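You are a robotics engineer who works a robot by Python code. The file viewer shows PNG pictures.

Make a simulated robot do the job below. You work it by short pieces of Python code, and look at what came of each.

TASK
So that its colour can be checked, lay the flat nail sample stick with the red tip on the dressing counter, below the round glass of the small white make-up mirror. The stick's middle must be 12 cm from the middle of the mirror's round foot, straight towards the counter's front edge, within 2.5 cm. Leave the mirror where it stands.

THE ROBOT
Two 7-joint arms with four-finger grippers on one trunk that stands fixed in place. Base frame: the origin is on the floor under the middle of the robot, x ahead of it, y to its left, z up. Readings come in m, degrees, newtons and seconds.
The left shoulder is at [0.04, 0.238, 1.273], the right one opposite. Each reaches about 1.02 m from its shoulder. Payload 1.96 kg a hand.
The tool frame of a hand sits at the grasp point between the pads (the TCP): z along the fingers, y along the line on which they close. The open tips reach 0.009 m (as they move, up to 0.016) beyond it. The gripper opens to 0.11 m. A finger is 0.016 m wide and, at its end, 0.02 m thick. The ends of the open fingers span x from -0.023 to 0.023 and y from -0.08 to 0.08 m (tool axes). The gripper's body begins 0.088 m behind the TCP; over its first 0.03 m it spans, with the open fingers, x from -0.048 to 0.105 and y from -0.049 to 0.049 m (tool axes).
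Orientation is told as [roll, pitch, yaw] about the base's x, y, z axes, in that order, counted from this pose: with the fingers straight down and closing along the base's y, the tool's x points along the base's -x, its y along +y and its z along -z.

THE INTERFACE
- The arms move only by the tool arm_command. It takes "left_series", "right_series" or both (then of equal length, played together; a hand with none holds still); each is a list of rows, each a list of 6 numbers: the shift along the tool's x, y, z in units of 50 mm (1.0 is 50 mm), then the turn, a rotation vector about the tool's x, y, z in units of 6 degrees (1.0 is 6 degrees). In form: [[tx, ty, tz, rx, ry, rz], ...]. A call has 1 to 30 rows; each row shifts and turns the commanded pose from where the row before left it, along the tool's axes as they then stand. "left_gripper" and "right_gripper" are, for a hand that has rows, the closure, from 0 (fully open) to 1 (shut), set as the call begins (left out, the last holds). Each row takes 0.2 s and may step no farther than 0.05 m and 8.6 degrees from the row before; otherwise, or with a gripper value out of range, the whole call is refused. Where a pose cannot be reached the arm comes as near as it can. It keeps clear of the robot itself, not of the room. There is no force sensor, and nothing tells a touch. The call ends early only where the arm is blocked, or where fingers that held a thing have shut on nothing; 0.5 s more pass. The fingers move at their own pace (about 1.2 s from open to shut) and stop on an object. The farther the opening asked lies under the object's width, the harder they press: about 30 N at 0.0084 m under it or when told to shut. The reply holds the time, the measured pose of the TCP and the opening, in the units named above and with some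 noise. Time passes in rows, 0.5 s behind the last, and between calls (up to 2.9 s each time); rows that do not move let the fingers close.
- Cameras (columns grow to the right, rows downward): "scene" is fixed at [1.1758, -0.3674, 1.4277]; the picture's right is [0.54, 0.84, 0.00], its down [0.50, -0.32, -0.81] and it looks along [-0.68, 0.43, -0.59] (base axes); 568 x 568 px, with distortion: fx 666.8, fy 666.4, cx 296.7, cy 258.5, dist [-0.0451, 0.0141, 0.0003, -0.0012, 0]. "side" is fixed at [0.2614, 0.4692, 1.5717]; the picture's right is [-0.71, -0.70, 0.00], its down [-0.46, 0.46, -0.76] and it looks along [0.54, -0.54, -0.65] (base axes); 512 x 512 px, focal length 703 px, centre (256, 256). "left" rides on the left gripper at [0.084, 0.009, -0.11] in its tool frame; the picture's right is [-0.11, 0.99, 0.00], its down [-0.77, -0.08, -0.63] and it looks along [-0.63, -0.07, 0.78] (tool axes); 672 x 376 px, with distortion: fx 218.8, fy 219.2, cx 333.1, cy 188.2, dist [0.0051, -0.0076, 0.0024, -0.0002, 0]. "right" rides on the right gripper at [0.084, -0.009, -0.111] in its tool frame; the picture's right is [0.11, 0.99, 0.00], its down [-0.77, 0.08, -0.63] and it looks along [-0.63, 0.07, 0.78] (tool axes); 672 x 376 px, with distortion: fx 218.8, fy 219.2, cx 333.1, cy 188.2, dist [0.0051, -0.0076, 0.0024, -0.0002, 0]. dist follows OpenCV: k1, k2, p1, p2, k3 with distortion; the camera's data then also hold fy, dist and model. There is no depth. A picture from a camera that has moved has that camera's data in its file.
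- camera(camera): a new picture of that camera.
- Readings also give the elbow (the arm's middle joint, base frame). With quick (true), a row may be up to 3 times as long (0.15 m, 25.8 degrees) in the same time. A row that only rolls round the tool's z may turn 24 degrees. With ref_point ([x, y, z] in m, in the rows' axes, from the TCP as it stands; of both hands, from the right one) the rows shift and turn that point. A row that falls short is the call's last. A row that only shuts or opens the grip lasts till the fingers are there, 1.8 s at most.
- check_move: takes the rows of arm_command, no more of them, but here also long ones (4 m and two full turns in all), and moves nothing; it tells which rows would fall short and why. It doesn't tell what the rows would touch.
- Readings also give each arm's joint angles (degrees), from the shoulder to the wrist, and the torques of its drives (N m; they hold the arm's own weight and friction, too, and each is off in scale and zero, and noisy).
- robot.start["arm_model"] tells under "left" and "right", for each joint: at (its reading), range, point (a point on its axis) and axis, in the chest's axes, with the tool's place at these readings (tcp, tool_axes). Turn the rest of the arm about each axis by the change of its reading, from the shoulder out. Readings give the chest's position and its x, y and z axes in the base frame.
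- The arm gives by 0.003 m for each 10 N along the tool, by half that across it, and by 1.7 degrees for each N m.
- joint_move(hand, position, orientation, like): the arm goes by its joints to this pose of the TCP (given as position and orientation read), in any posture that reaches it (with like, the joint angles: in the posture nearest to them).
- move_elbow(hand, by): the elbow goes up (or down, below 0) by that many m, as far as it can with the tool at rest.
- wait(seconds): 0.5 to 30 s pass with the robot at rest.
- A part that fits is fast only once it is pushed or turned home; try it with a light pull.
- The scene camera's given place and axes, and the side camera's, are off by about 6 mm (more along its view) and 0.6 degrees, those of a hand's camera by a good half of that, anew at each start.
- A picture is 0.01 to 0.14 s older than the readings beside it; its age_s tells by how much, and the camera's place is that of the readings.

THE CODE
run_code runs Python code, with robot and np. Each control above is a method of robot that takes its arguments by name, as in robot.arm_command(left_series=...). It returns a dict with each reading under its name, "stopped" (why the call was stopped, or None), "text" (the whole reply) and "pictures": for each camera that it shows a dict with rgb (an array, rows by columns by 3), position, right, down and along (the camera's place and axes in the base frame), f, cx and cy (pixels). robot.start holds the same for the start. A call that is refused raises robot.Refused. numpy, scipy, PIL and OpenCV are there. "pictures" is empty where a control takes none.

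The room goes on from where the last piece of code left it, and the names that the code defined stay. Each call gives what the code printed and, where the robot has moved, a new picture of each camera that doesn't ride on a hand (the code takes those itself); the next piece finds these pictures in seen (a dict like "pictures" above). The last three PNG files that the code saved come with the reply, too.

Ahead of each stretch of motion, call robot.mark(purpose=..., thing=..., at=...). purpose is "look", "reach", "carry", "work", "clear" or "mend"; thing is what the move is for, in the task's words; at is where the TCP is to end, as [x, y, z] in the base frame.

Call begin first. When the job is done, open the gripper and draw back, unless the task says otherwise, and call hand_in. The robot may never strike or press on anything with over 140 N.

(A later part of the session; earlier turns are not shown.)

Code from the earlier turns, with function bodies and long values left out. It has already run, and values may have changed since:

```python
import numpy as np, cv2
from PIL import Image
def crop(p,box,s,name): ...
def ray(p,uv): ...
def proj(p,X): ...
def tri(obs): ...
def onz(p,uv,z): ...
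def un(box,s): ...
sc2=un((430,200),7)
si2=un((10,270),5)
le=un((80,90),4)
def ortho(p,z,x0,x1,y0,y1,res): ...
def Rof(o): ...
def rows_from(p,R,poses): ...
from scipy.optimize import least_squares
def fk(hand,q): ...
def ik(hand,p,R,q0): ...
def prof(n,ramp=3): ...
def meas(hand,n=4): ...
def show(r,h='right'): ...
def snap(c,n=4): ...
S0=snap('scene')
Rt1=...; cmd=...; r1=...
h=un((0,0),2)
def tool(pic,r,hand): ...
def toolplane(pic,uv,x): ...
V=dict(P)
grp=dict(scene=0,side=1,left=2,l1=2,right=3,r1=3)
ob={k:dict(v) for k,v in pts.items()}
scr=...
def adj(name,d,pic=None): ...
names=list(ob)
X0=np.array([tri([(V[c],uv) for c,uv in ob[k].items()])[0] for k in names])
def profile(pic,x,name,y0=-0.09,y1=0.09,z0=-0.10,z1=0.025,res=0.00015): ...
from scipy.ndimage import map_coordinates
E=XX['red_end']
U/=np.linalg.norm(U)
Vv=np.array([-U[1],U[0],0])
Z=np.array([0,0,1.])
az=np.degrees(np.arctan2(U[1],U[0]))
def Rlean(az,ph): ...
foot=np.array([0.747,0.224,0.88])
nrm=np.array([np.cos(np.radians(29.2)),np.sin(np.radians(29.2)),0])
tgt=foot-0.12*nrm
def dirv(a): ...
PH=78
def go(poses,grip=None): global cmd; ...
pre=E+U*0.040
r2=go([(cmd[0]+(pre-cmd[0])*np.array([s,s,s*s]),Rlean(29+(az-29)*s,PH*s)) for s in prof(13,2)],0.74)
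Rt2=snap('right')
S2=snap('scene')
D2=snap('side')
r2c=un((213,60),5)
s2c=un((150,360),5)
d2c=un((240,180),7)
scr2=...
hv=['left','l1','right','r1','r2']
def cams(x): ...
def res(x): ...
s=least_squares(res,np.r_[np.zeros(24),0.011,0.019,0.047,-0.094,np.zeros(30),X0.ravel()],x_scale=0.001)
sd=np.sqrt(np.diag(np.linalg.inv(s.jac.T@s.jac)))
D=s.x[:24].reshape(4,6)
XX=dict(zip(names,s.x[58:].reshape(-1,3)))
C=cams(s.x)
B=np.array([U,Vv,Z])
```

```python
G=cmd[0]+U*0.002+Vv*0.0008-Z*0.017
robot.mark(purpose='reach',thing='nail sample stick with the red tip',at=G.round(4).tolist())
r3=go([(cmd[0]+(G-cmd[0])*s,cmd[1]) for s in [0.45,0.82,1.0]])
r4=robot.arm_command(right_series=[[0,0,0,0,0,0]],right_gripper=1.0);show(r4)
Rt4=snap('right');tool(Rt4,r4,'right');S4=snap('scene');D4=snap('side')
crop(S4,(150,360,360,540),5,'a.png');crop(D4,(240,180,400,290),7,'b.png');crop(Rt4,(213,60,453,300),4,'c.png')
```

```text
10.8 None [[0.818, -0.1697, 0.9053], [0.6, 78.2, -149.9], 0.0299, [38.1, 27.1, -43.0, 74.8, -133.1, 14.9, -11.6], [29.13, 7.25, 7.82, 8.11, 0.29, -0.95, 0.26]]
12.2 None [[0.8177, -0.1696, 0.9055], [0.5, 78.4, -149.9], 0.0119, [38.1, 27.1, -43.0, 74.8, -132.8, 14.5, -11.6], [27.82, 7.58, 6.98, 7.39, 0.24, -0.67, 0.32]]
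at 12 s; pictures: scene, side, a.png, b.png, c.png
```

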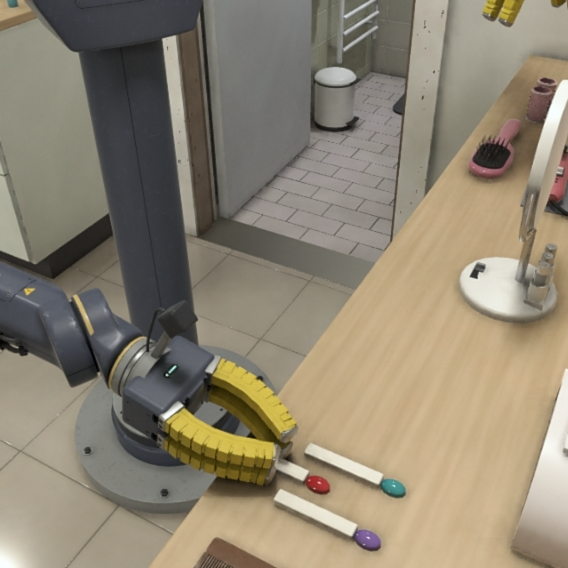

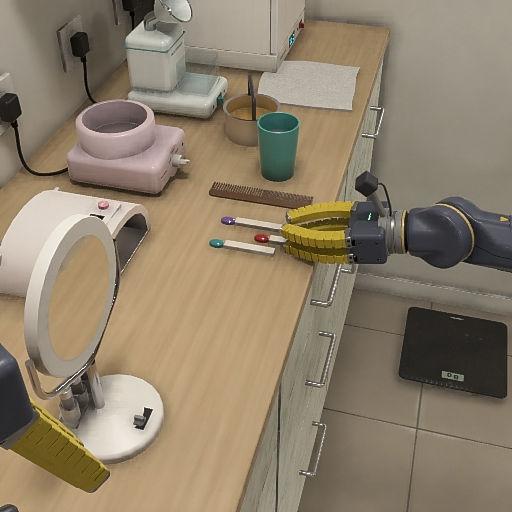

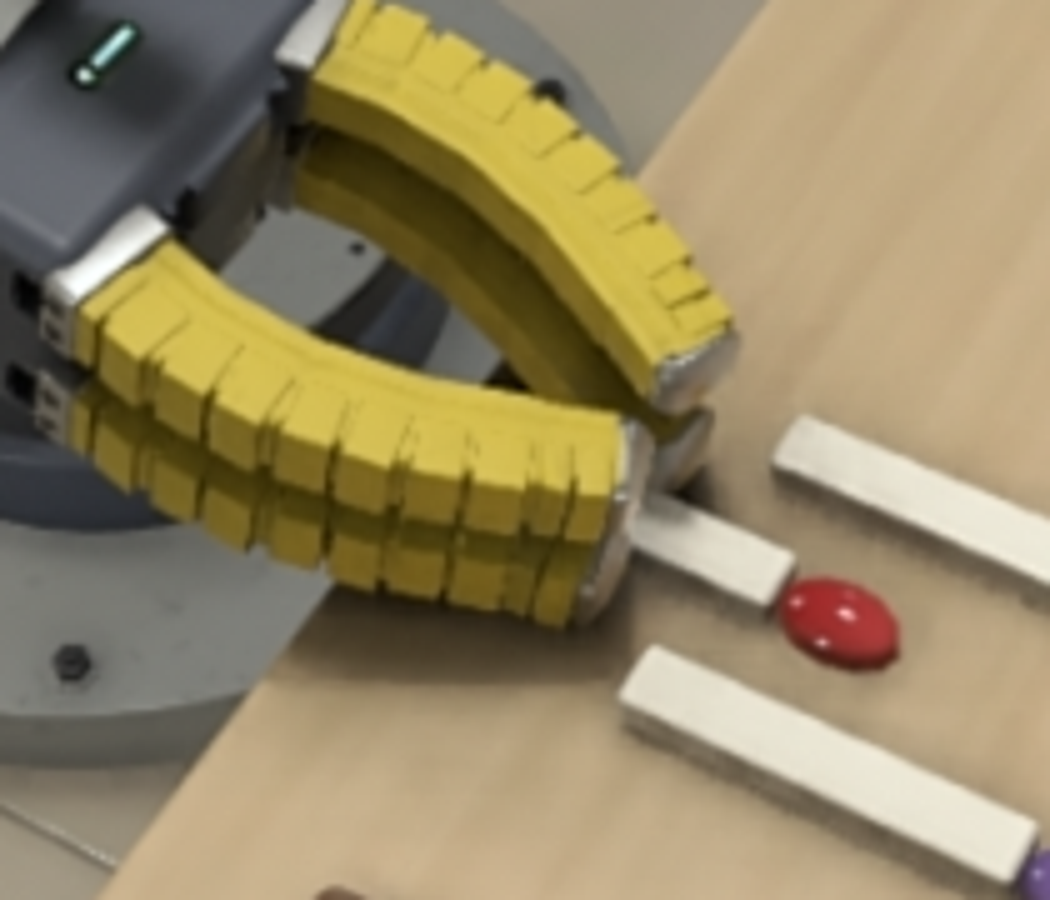

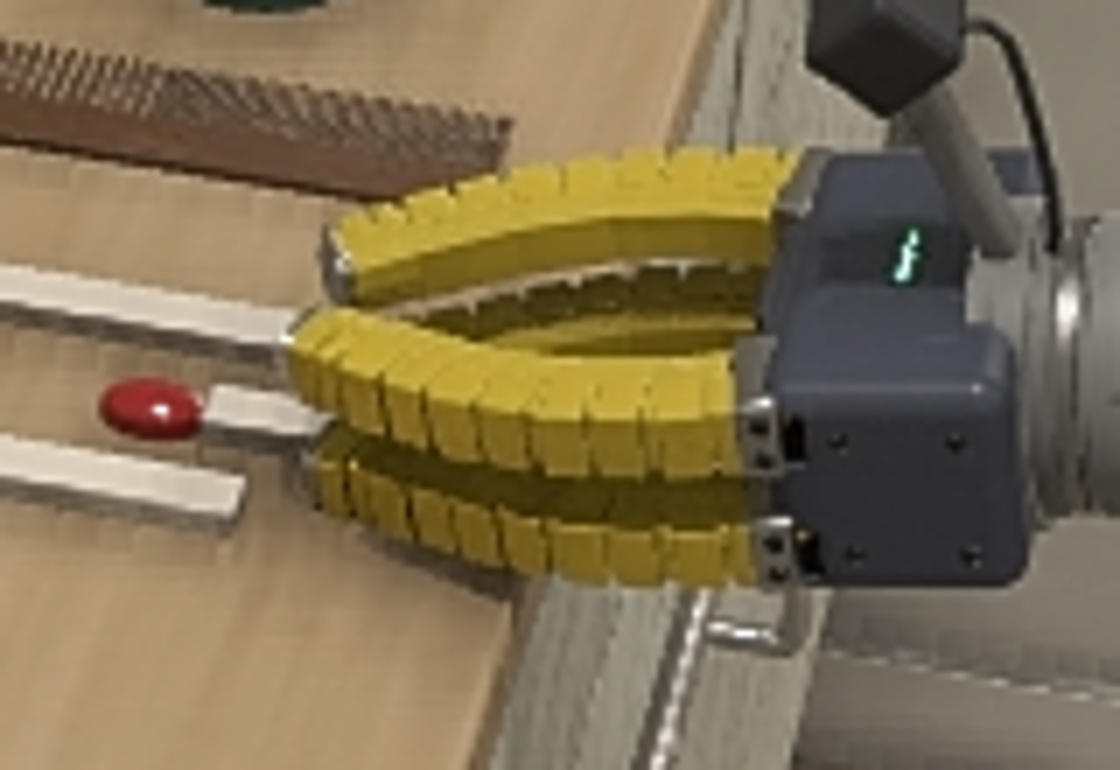

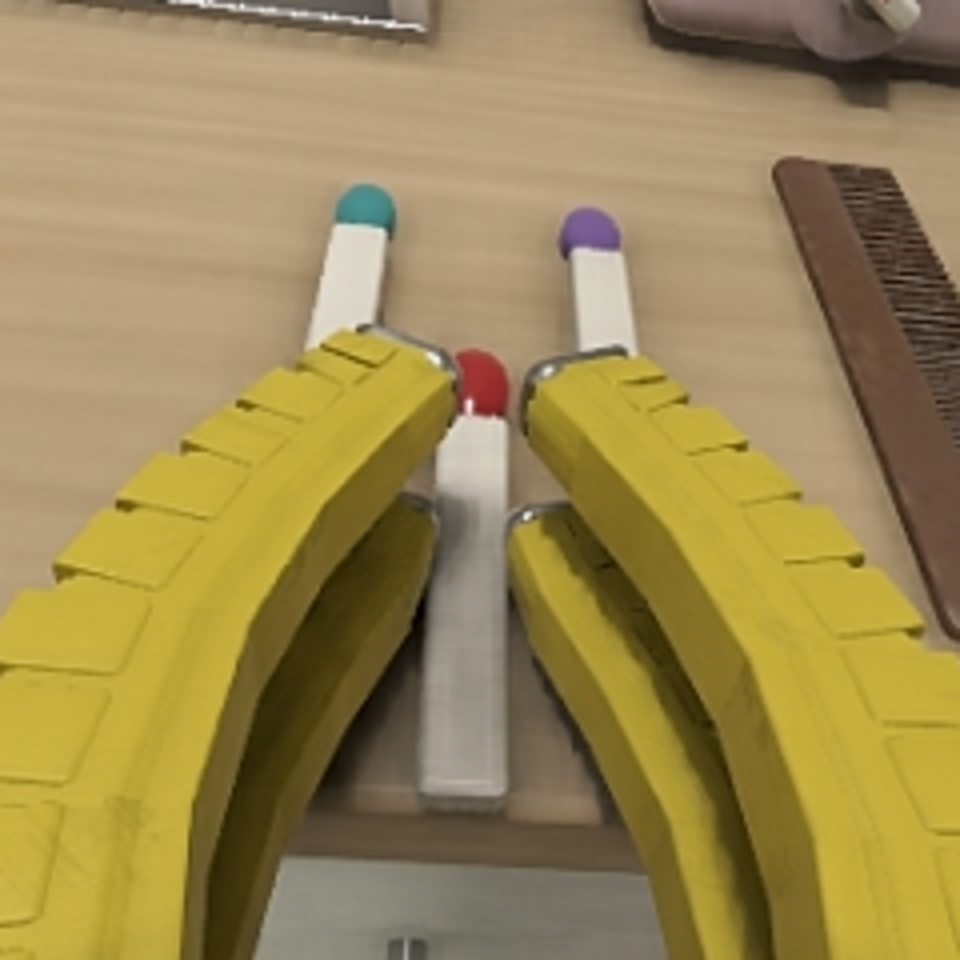

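```python
lo=[('scene',sc2(*a)) for a in [(250,725),(380,812),(520,852),(640,858),(780,830),(865,745)]]+[('side',si2(*a)) for a in [(290,912),(400,965),(500,972),(620,940),(720,865),(765,780)]]
hi=[('scene',sc2(*a)) for a in [(207,550),(250,465),(350,415),(480,400),(600,415)]]+[('side',si2(*a)) for a in [(480,527),(560,520),(660,548),(740,622)]]+[('left',le(*a)) for a in [(728,180),(745,250),(790,298),(845,317),(1017,200),(985,112)]]
def fr(x): return [np.linalg.norm(onz(C[c],uv,0.8795)[:2]-x[:2])-x[2] for c,uv in lo]+[np.linalg.norm(onz(C[c],uv,x[3])[:2]-x[:2])-x[2] for c,uv in hi]
f=least_squares(fr,[0.747,0.224,0.063,0.889]);print(f.x,np.abs(f.fun).max())
foot=np.r_[f.x[:2],0.879]
# counter's edge in the scene picture
g=S0['rgb'].astype(float);wood=g[...,0]-g[...,2];ed=[]
for t in np.arange(-0.08,0.75,0.02):
    if abs(t)<0.025: continue
    ds=np.arange(-0.02,0.02,0.0005);Q=np.array([[0.781,-0.190,0.879]+Vv*t+U*d for d in ds]);uv=proj(C['scene'],Q)
    w=map_coordinates(wood,[uv[:,1],uv[:,0]],order=1);gr=w[8:]-w[:-8];ed.append((t,ds[4+np.argmax(gr)]))
ed=np.array(ed);fe=least_squares(lambda x:x[0]*ed[:,0]+x[1]-ed[:,1],[0,0],loss='soft_l1',f_scale=0.001).x
an=az-np.degrees(np.arctan(fe[0]));print('edge normal',an,fe)
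nrm=dirv(an);tgt=foot-0.12*nrm;print('target',tgt,'from edge',(tgt-[0.781,-0.190,0.879])@nrm-fe[1])
A2=66;PL=tgt-0.0105*dirv(A2);PL[2]=0.9057
robot.mark(purpose='carry',thing='nail sample stick with the red tip',at=PL.round(4).tolist())
r5=go([(G+Z*0.032*s,cmd[1]) for s in [0.2,0.6,1.0]])
Rt5=snap('right');tool(Rt5,r5,'right');S5=snap('scene')
crop(S5,(150,340,360,520),5,'a.png');crop(Rt5,(213,60,453,300),4,'c.png')
```

```text
[0.74902917 0.22606271 0.06353853 0.88671645] 0.0029194480362575853
edge normal 29.36423307076063 [0.00241816 0.00134487]
target [0.64444676 0.16721953 0.879     ] from edge 0.05481233697160828
13.2 None [[0.8176, -0.169, 0.9369], [0.1, 78.2, -150.4], 0.0114, [38.0, 27.0, -39.4, 78.7, -137.8, 20.7, -10.6], [30.6, 7.62, 8.27, 8.99, 0.41, -1.27, 0.31]]
at 13 s; pictures: scene, side, a.png, c.png
```

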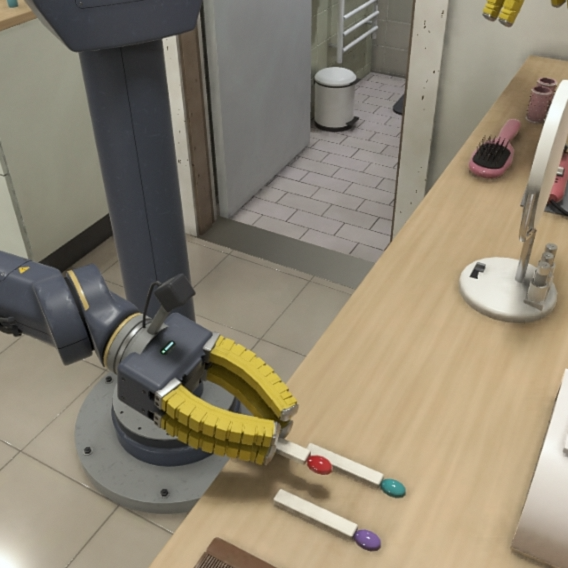

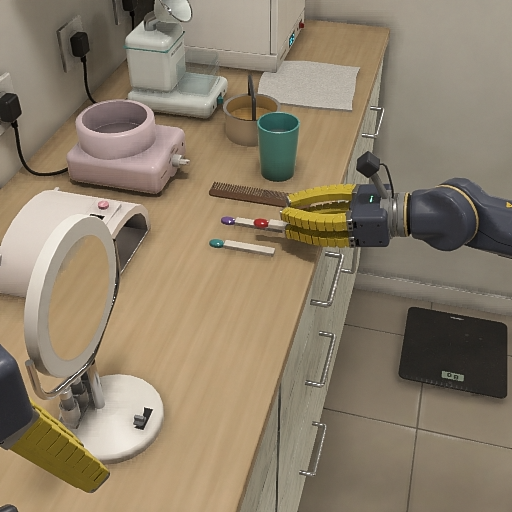

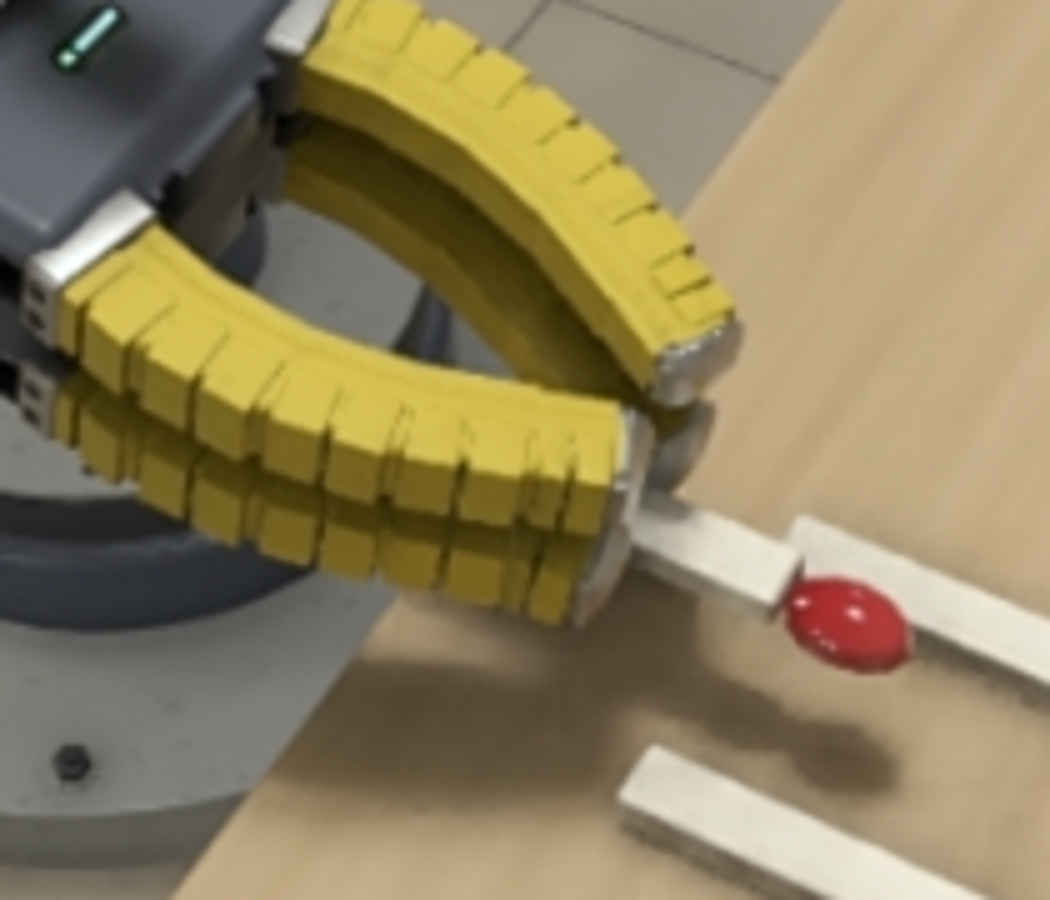

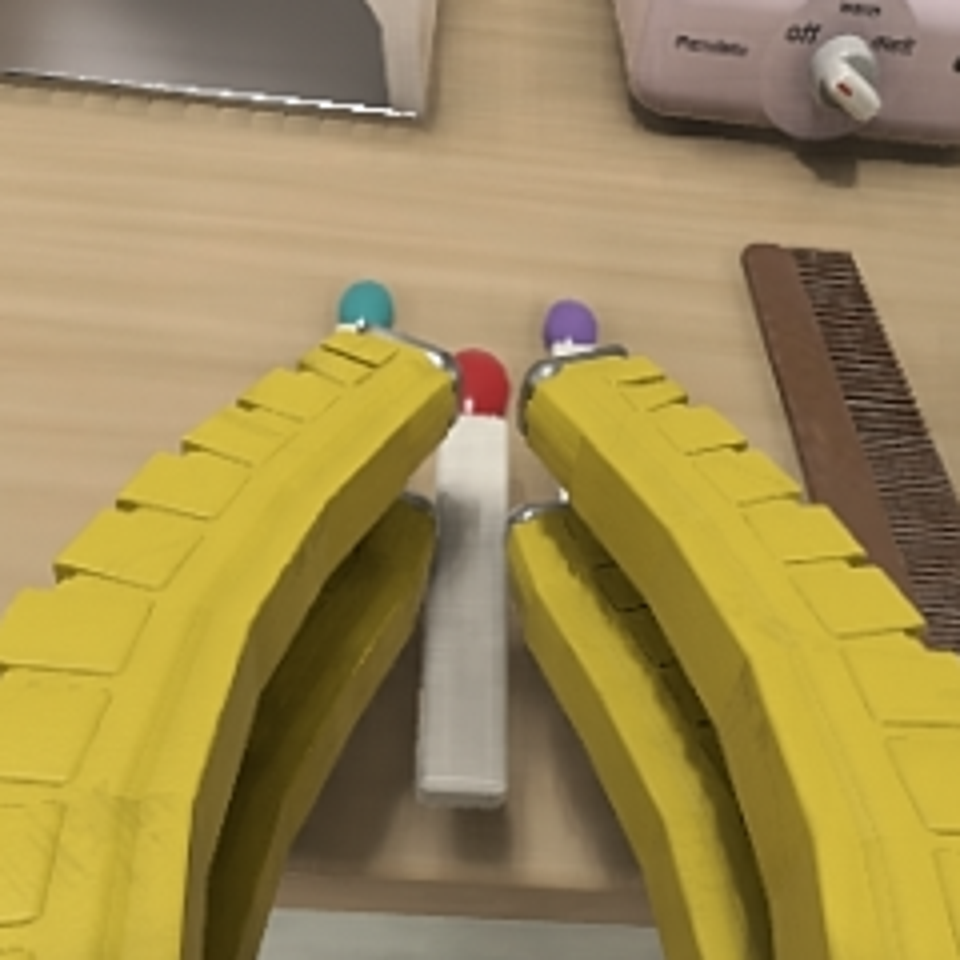

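```python
a=cmd[0].copy();b=PL+Z*0.016;poses=[]
for s_ in np.clip(prof(15,3),0,1):
    poses.append((a+(b-a)*np.array([s_,s_,s_**6]),Rlean(az+(A2-az)*s_,PH)))
poses+=[(PL+Z*dz,Rlean(A2,PH)) for dz in [0.008,0.0025,-0.0002]]
robot.mark(purpose='carry',thing='nail sample stick with the red tip',at=PL.round(4).tolist())
r6=go(poses)
Rt6=snap('right');tool(Rt6,r6,'right');S6=snap('scene');D6=snap('side')
c6=adj('r2',D[3],Rt6);r4c=un((213,60),4)
im=cv2.resize(Rt6['rgb'],None,fx=2,fy=2,interpolation=cv2.INTER_CUBIC)
for uv in proj(c6,np.array([foot+0.0635*dirv(t) for t in range(0,360,10)]+[tgt+Z*0.007])):cv2.circle(im,(int(uv[0]*2+1),int(uv[1]*2+1)),2,(0,0,255),-1)
Image.fromarray(im).save('c.png');crop(S6,(330,190,568,380),4,'a.png')
```

```text
17.1 None [[0.6408, 0.1575, 0.9061], [0.8, 78.2, -113.1], 0.0114, [46.0, 16.3, -70.5, 83.9, -108.6, 14.1, -31.3], [29.08, -0.33, 9.66, 7.96, 0.26, -0.98, 0.38]]
at 17 s; pictures: scene, side, c.png, a.png
```

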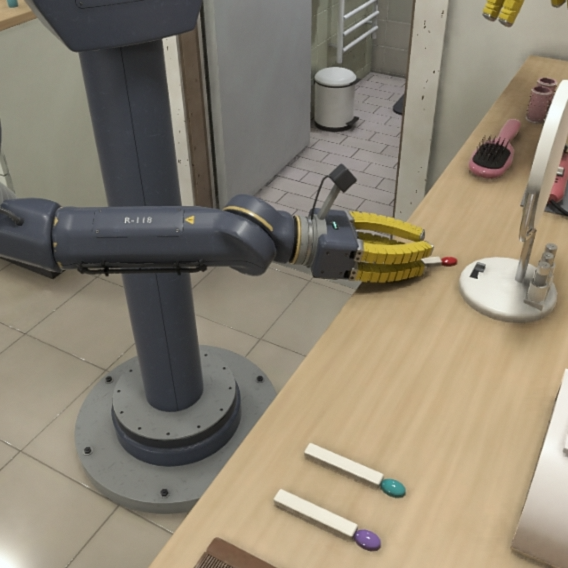

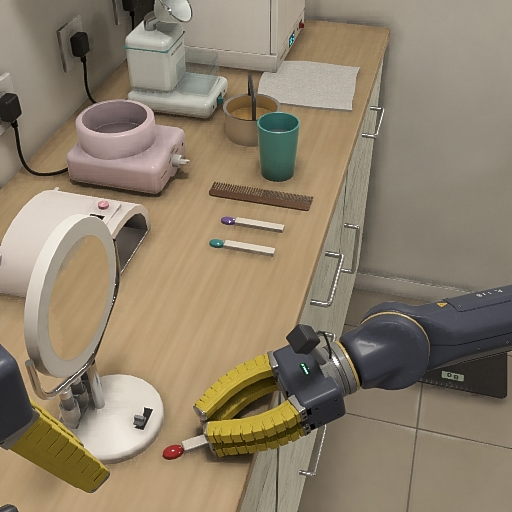

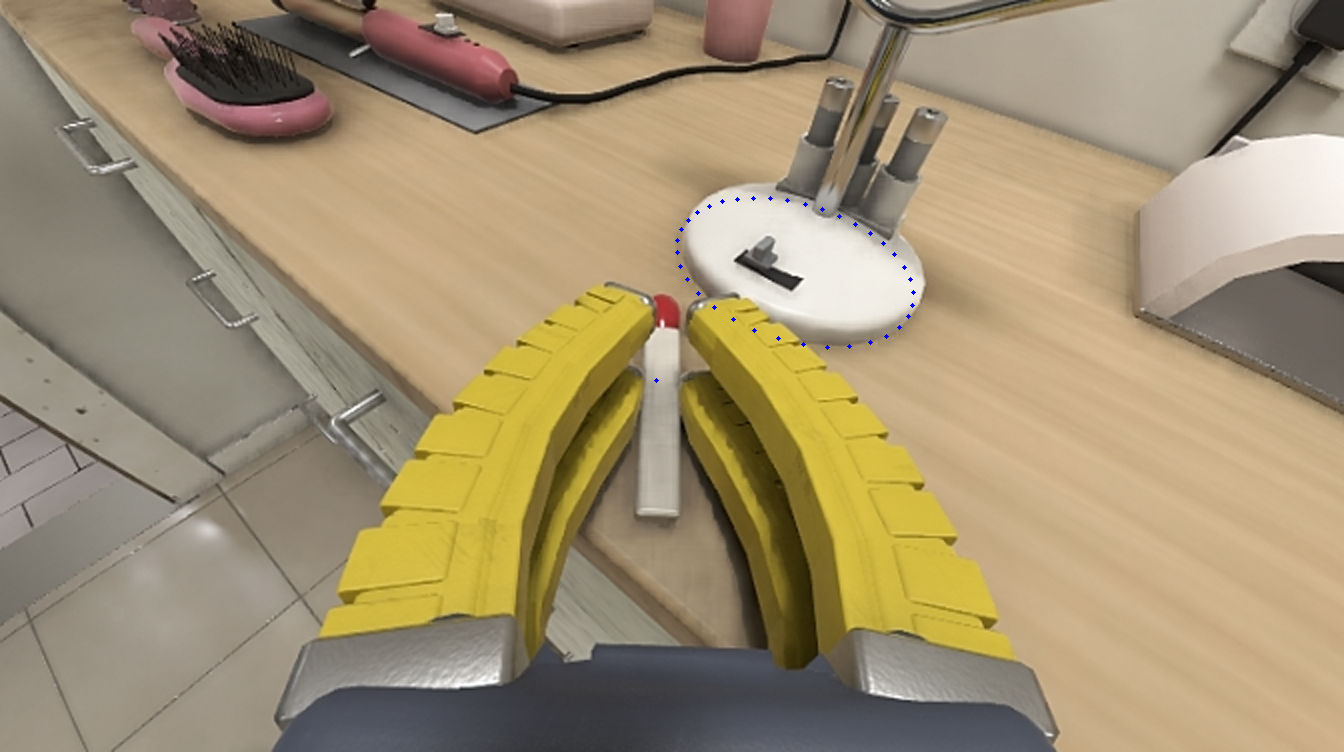

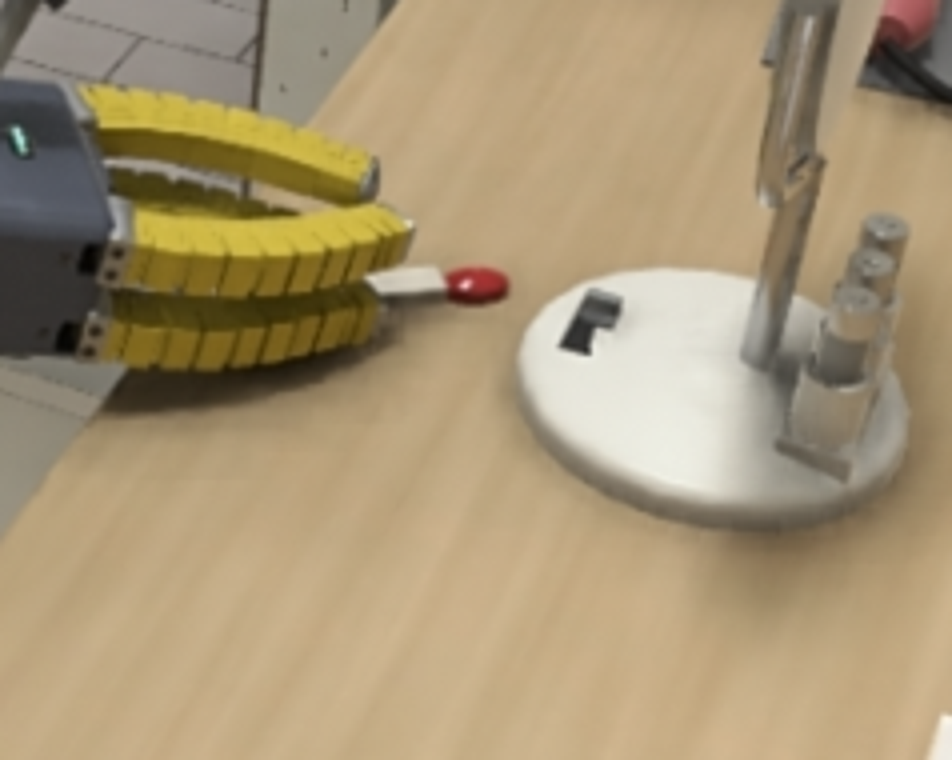

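```python
a=cmd[0].copy();OUT=a-0.10*dirv(A2-12)+Z*0.10
poses=[(a+(OUT-a)*np.array([s_**1.5,s_**1.5,s_]),Rlean(A2,PH)) for s_ in np.clip(prof(7,2),0,1)]
t=robot.check_move(right_series=rows_from(*cmd,poses))['text'];print(t);assert 'every row' in t
robot.mark(purpose='clear',thing='nail sample stick with the red tip',at=OUT.round(4).tolist())
r7=robot.arm_command(right_series=[[0,0,0,0,0,0]],right_gripper=0.7);show(r7)
r8=go(poses,0.0)
Rt8=snap('right');tool(Rt8,r8,'right');S8=snap('scene');D8=snap('side')
crop(S8,(360,210,568,340),5,'a.png');crop(D8,(50,360,290,500),5,'b.png');crop(Rt8,(0,0,672,376),2,'c.png')
```

```text
every row is in reach
17.9 None [[0.6407, 0.1573, 0.9061], [0.8, 78.3, -113.1], 0.0347, [45.9, 16.4, -70.5, 83.9, -108.7, 14.1, -31.2], [29.9, -0.9, 9.62, 8.35, 0.34, -1.01, 0.34]]
19.7 None [[0.5815, 0.0763, 1.0053], [0.7, 78.1, -113.5], 0.1102, [40.4, 27.1, -57.1, 109.5, -133.2, 33.1, -13.9], [27.03, 2.45, 8.71, 8.26, 0.3, -1.23, 0.28]]
at 20 s; pictures: scene, side, a.png, b.png, c.png
```

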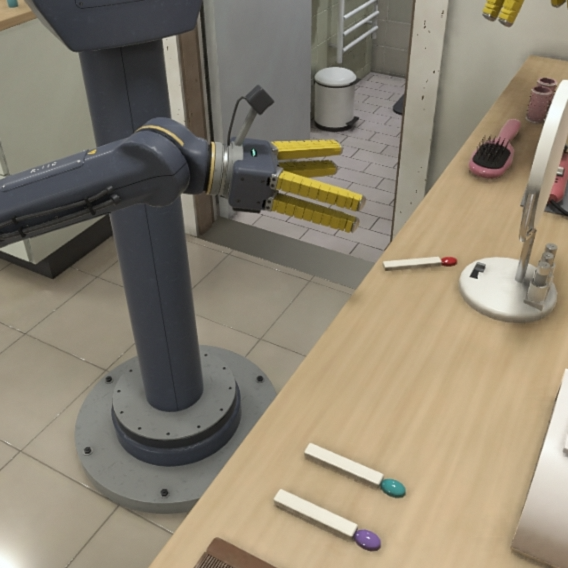

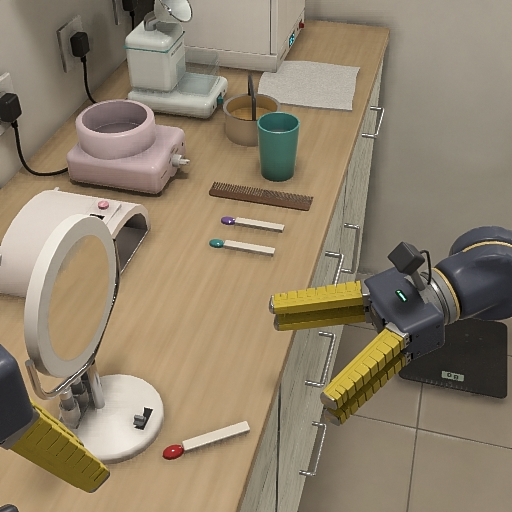

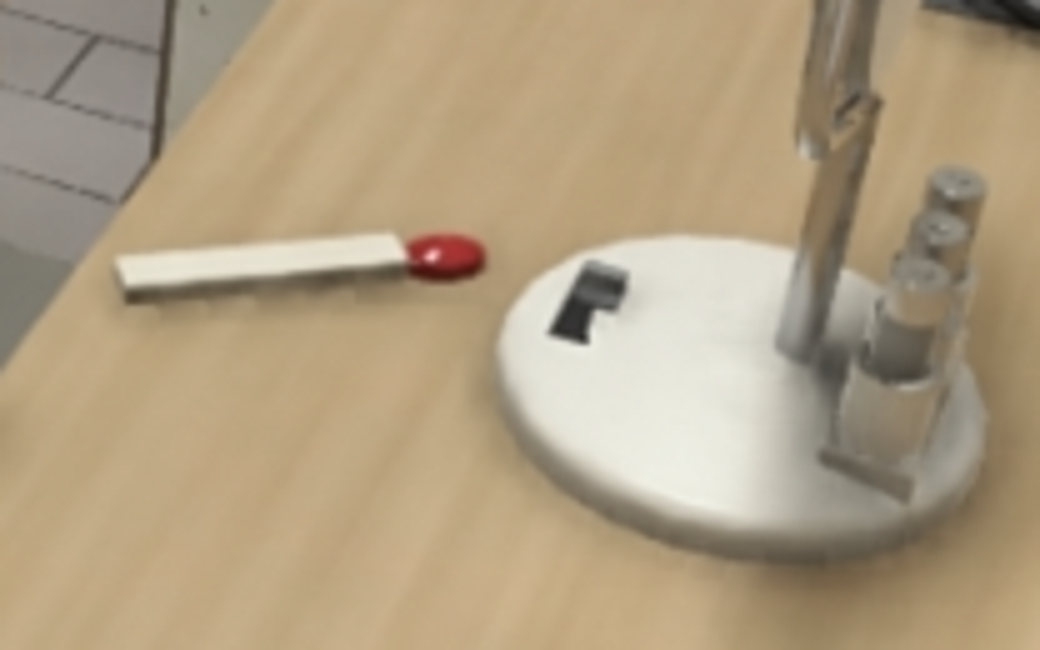

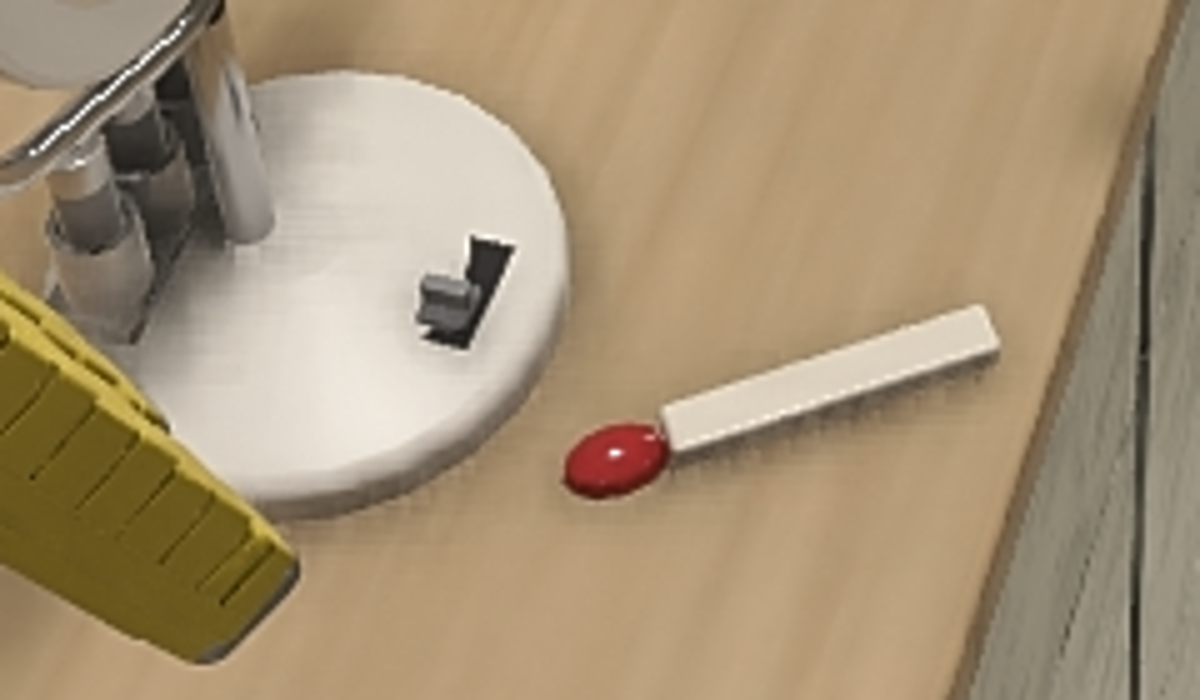

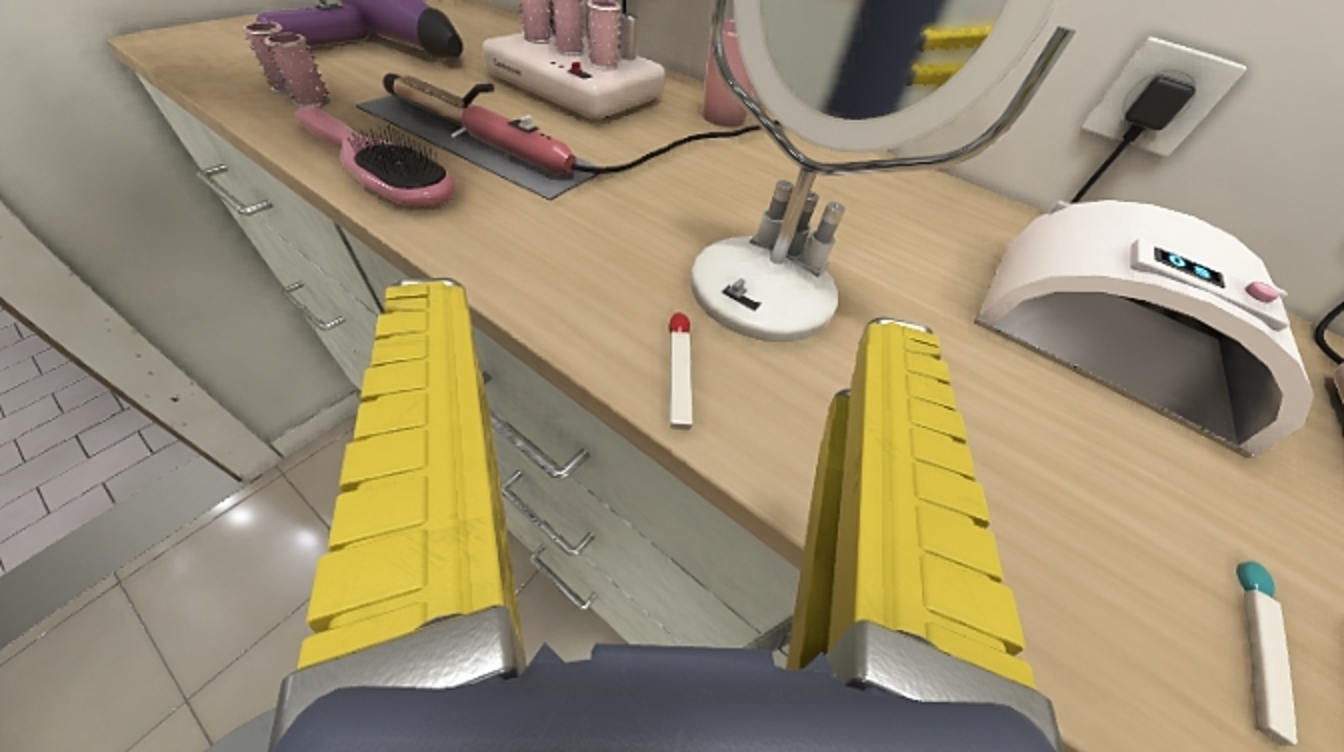

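```python
s8=un((360,210),5);d8=un((50,360),5);c8=adj('r2',D[3],Rt8)
e,ee=tri([(C['scene'],s8(120,273)),(C['side'],d8(991,326)),(c8,h(681,424))])
t,te=tri([(C['scene'],s8(487,256)),(C['side'],d8(563,477)),(c8,h(679,312))])
m=(e+t)/2;d=foot-m;print(e,ee,t,te,'towards edge',d@nrm,'sideways',d@dirv(an+90))
print('mirror px change',np.abs(S8['rgb'][255:322,465:560].astype(float)-S0['rgb'][255:322,465:560]).mean())
```

```text
[0.62401318 0.12030135 0.88466092] [0.0002, 0.0005, 0.0006] [0.66640914 0.21646865 0.88015847] [0.0012, 0.0005, 0.0015] towards edge 0.11876231250102988 sideways -0.0006408929559407285
mirror px change 2.264152919612464
at 20 s; pictures: none, as the robot has not moved
```

Request:
hand_in()

```text
Handed in.
```

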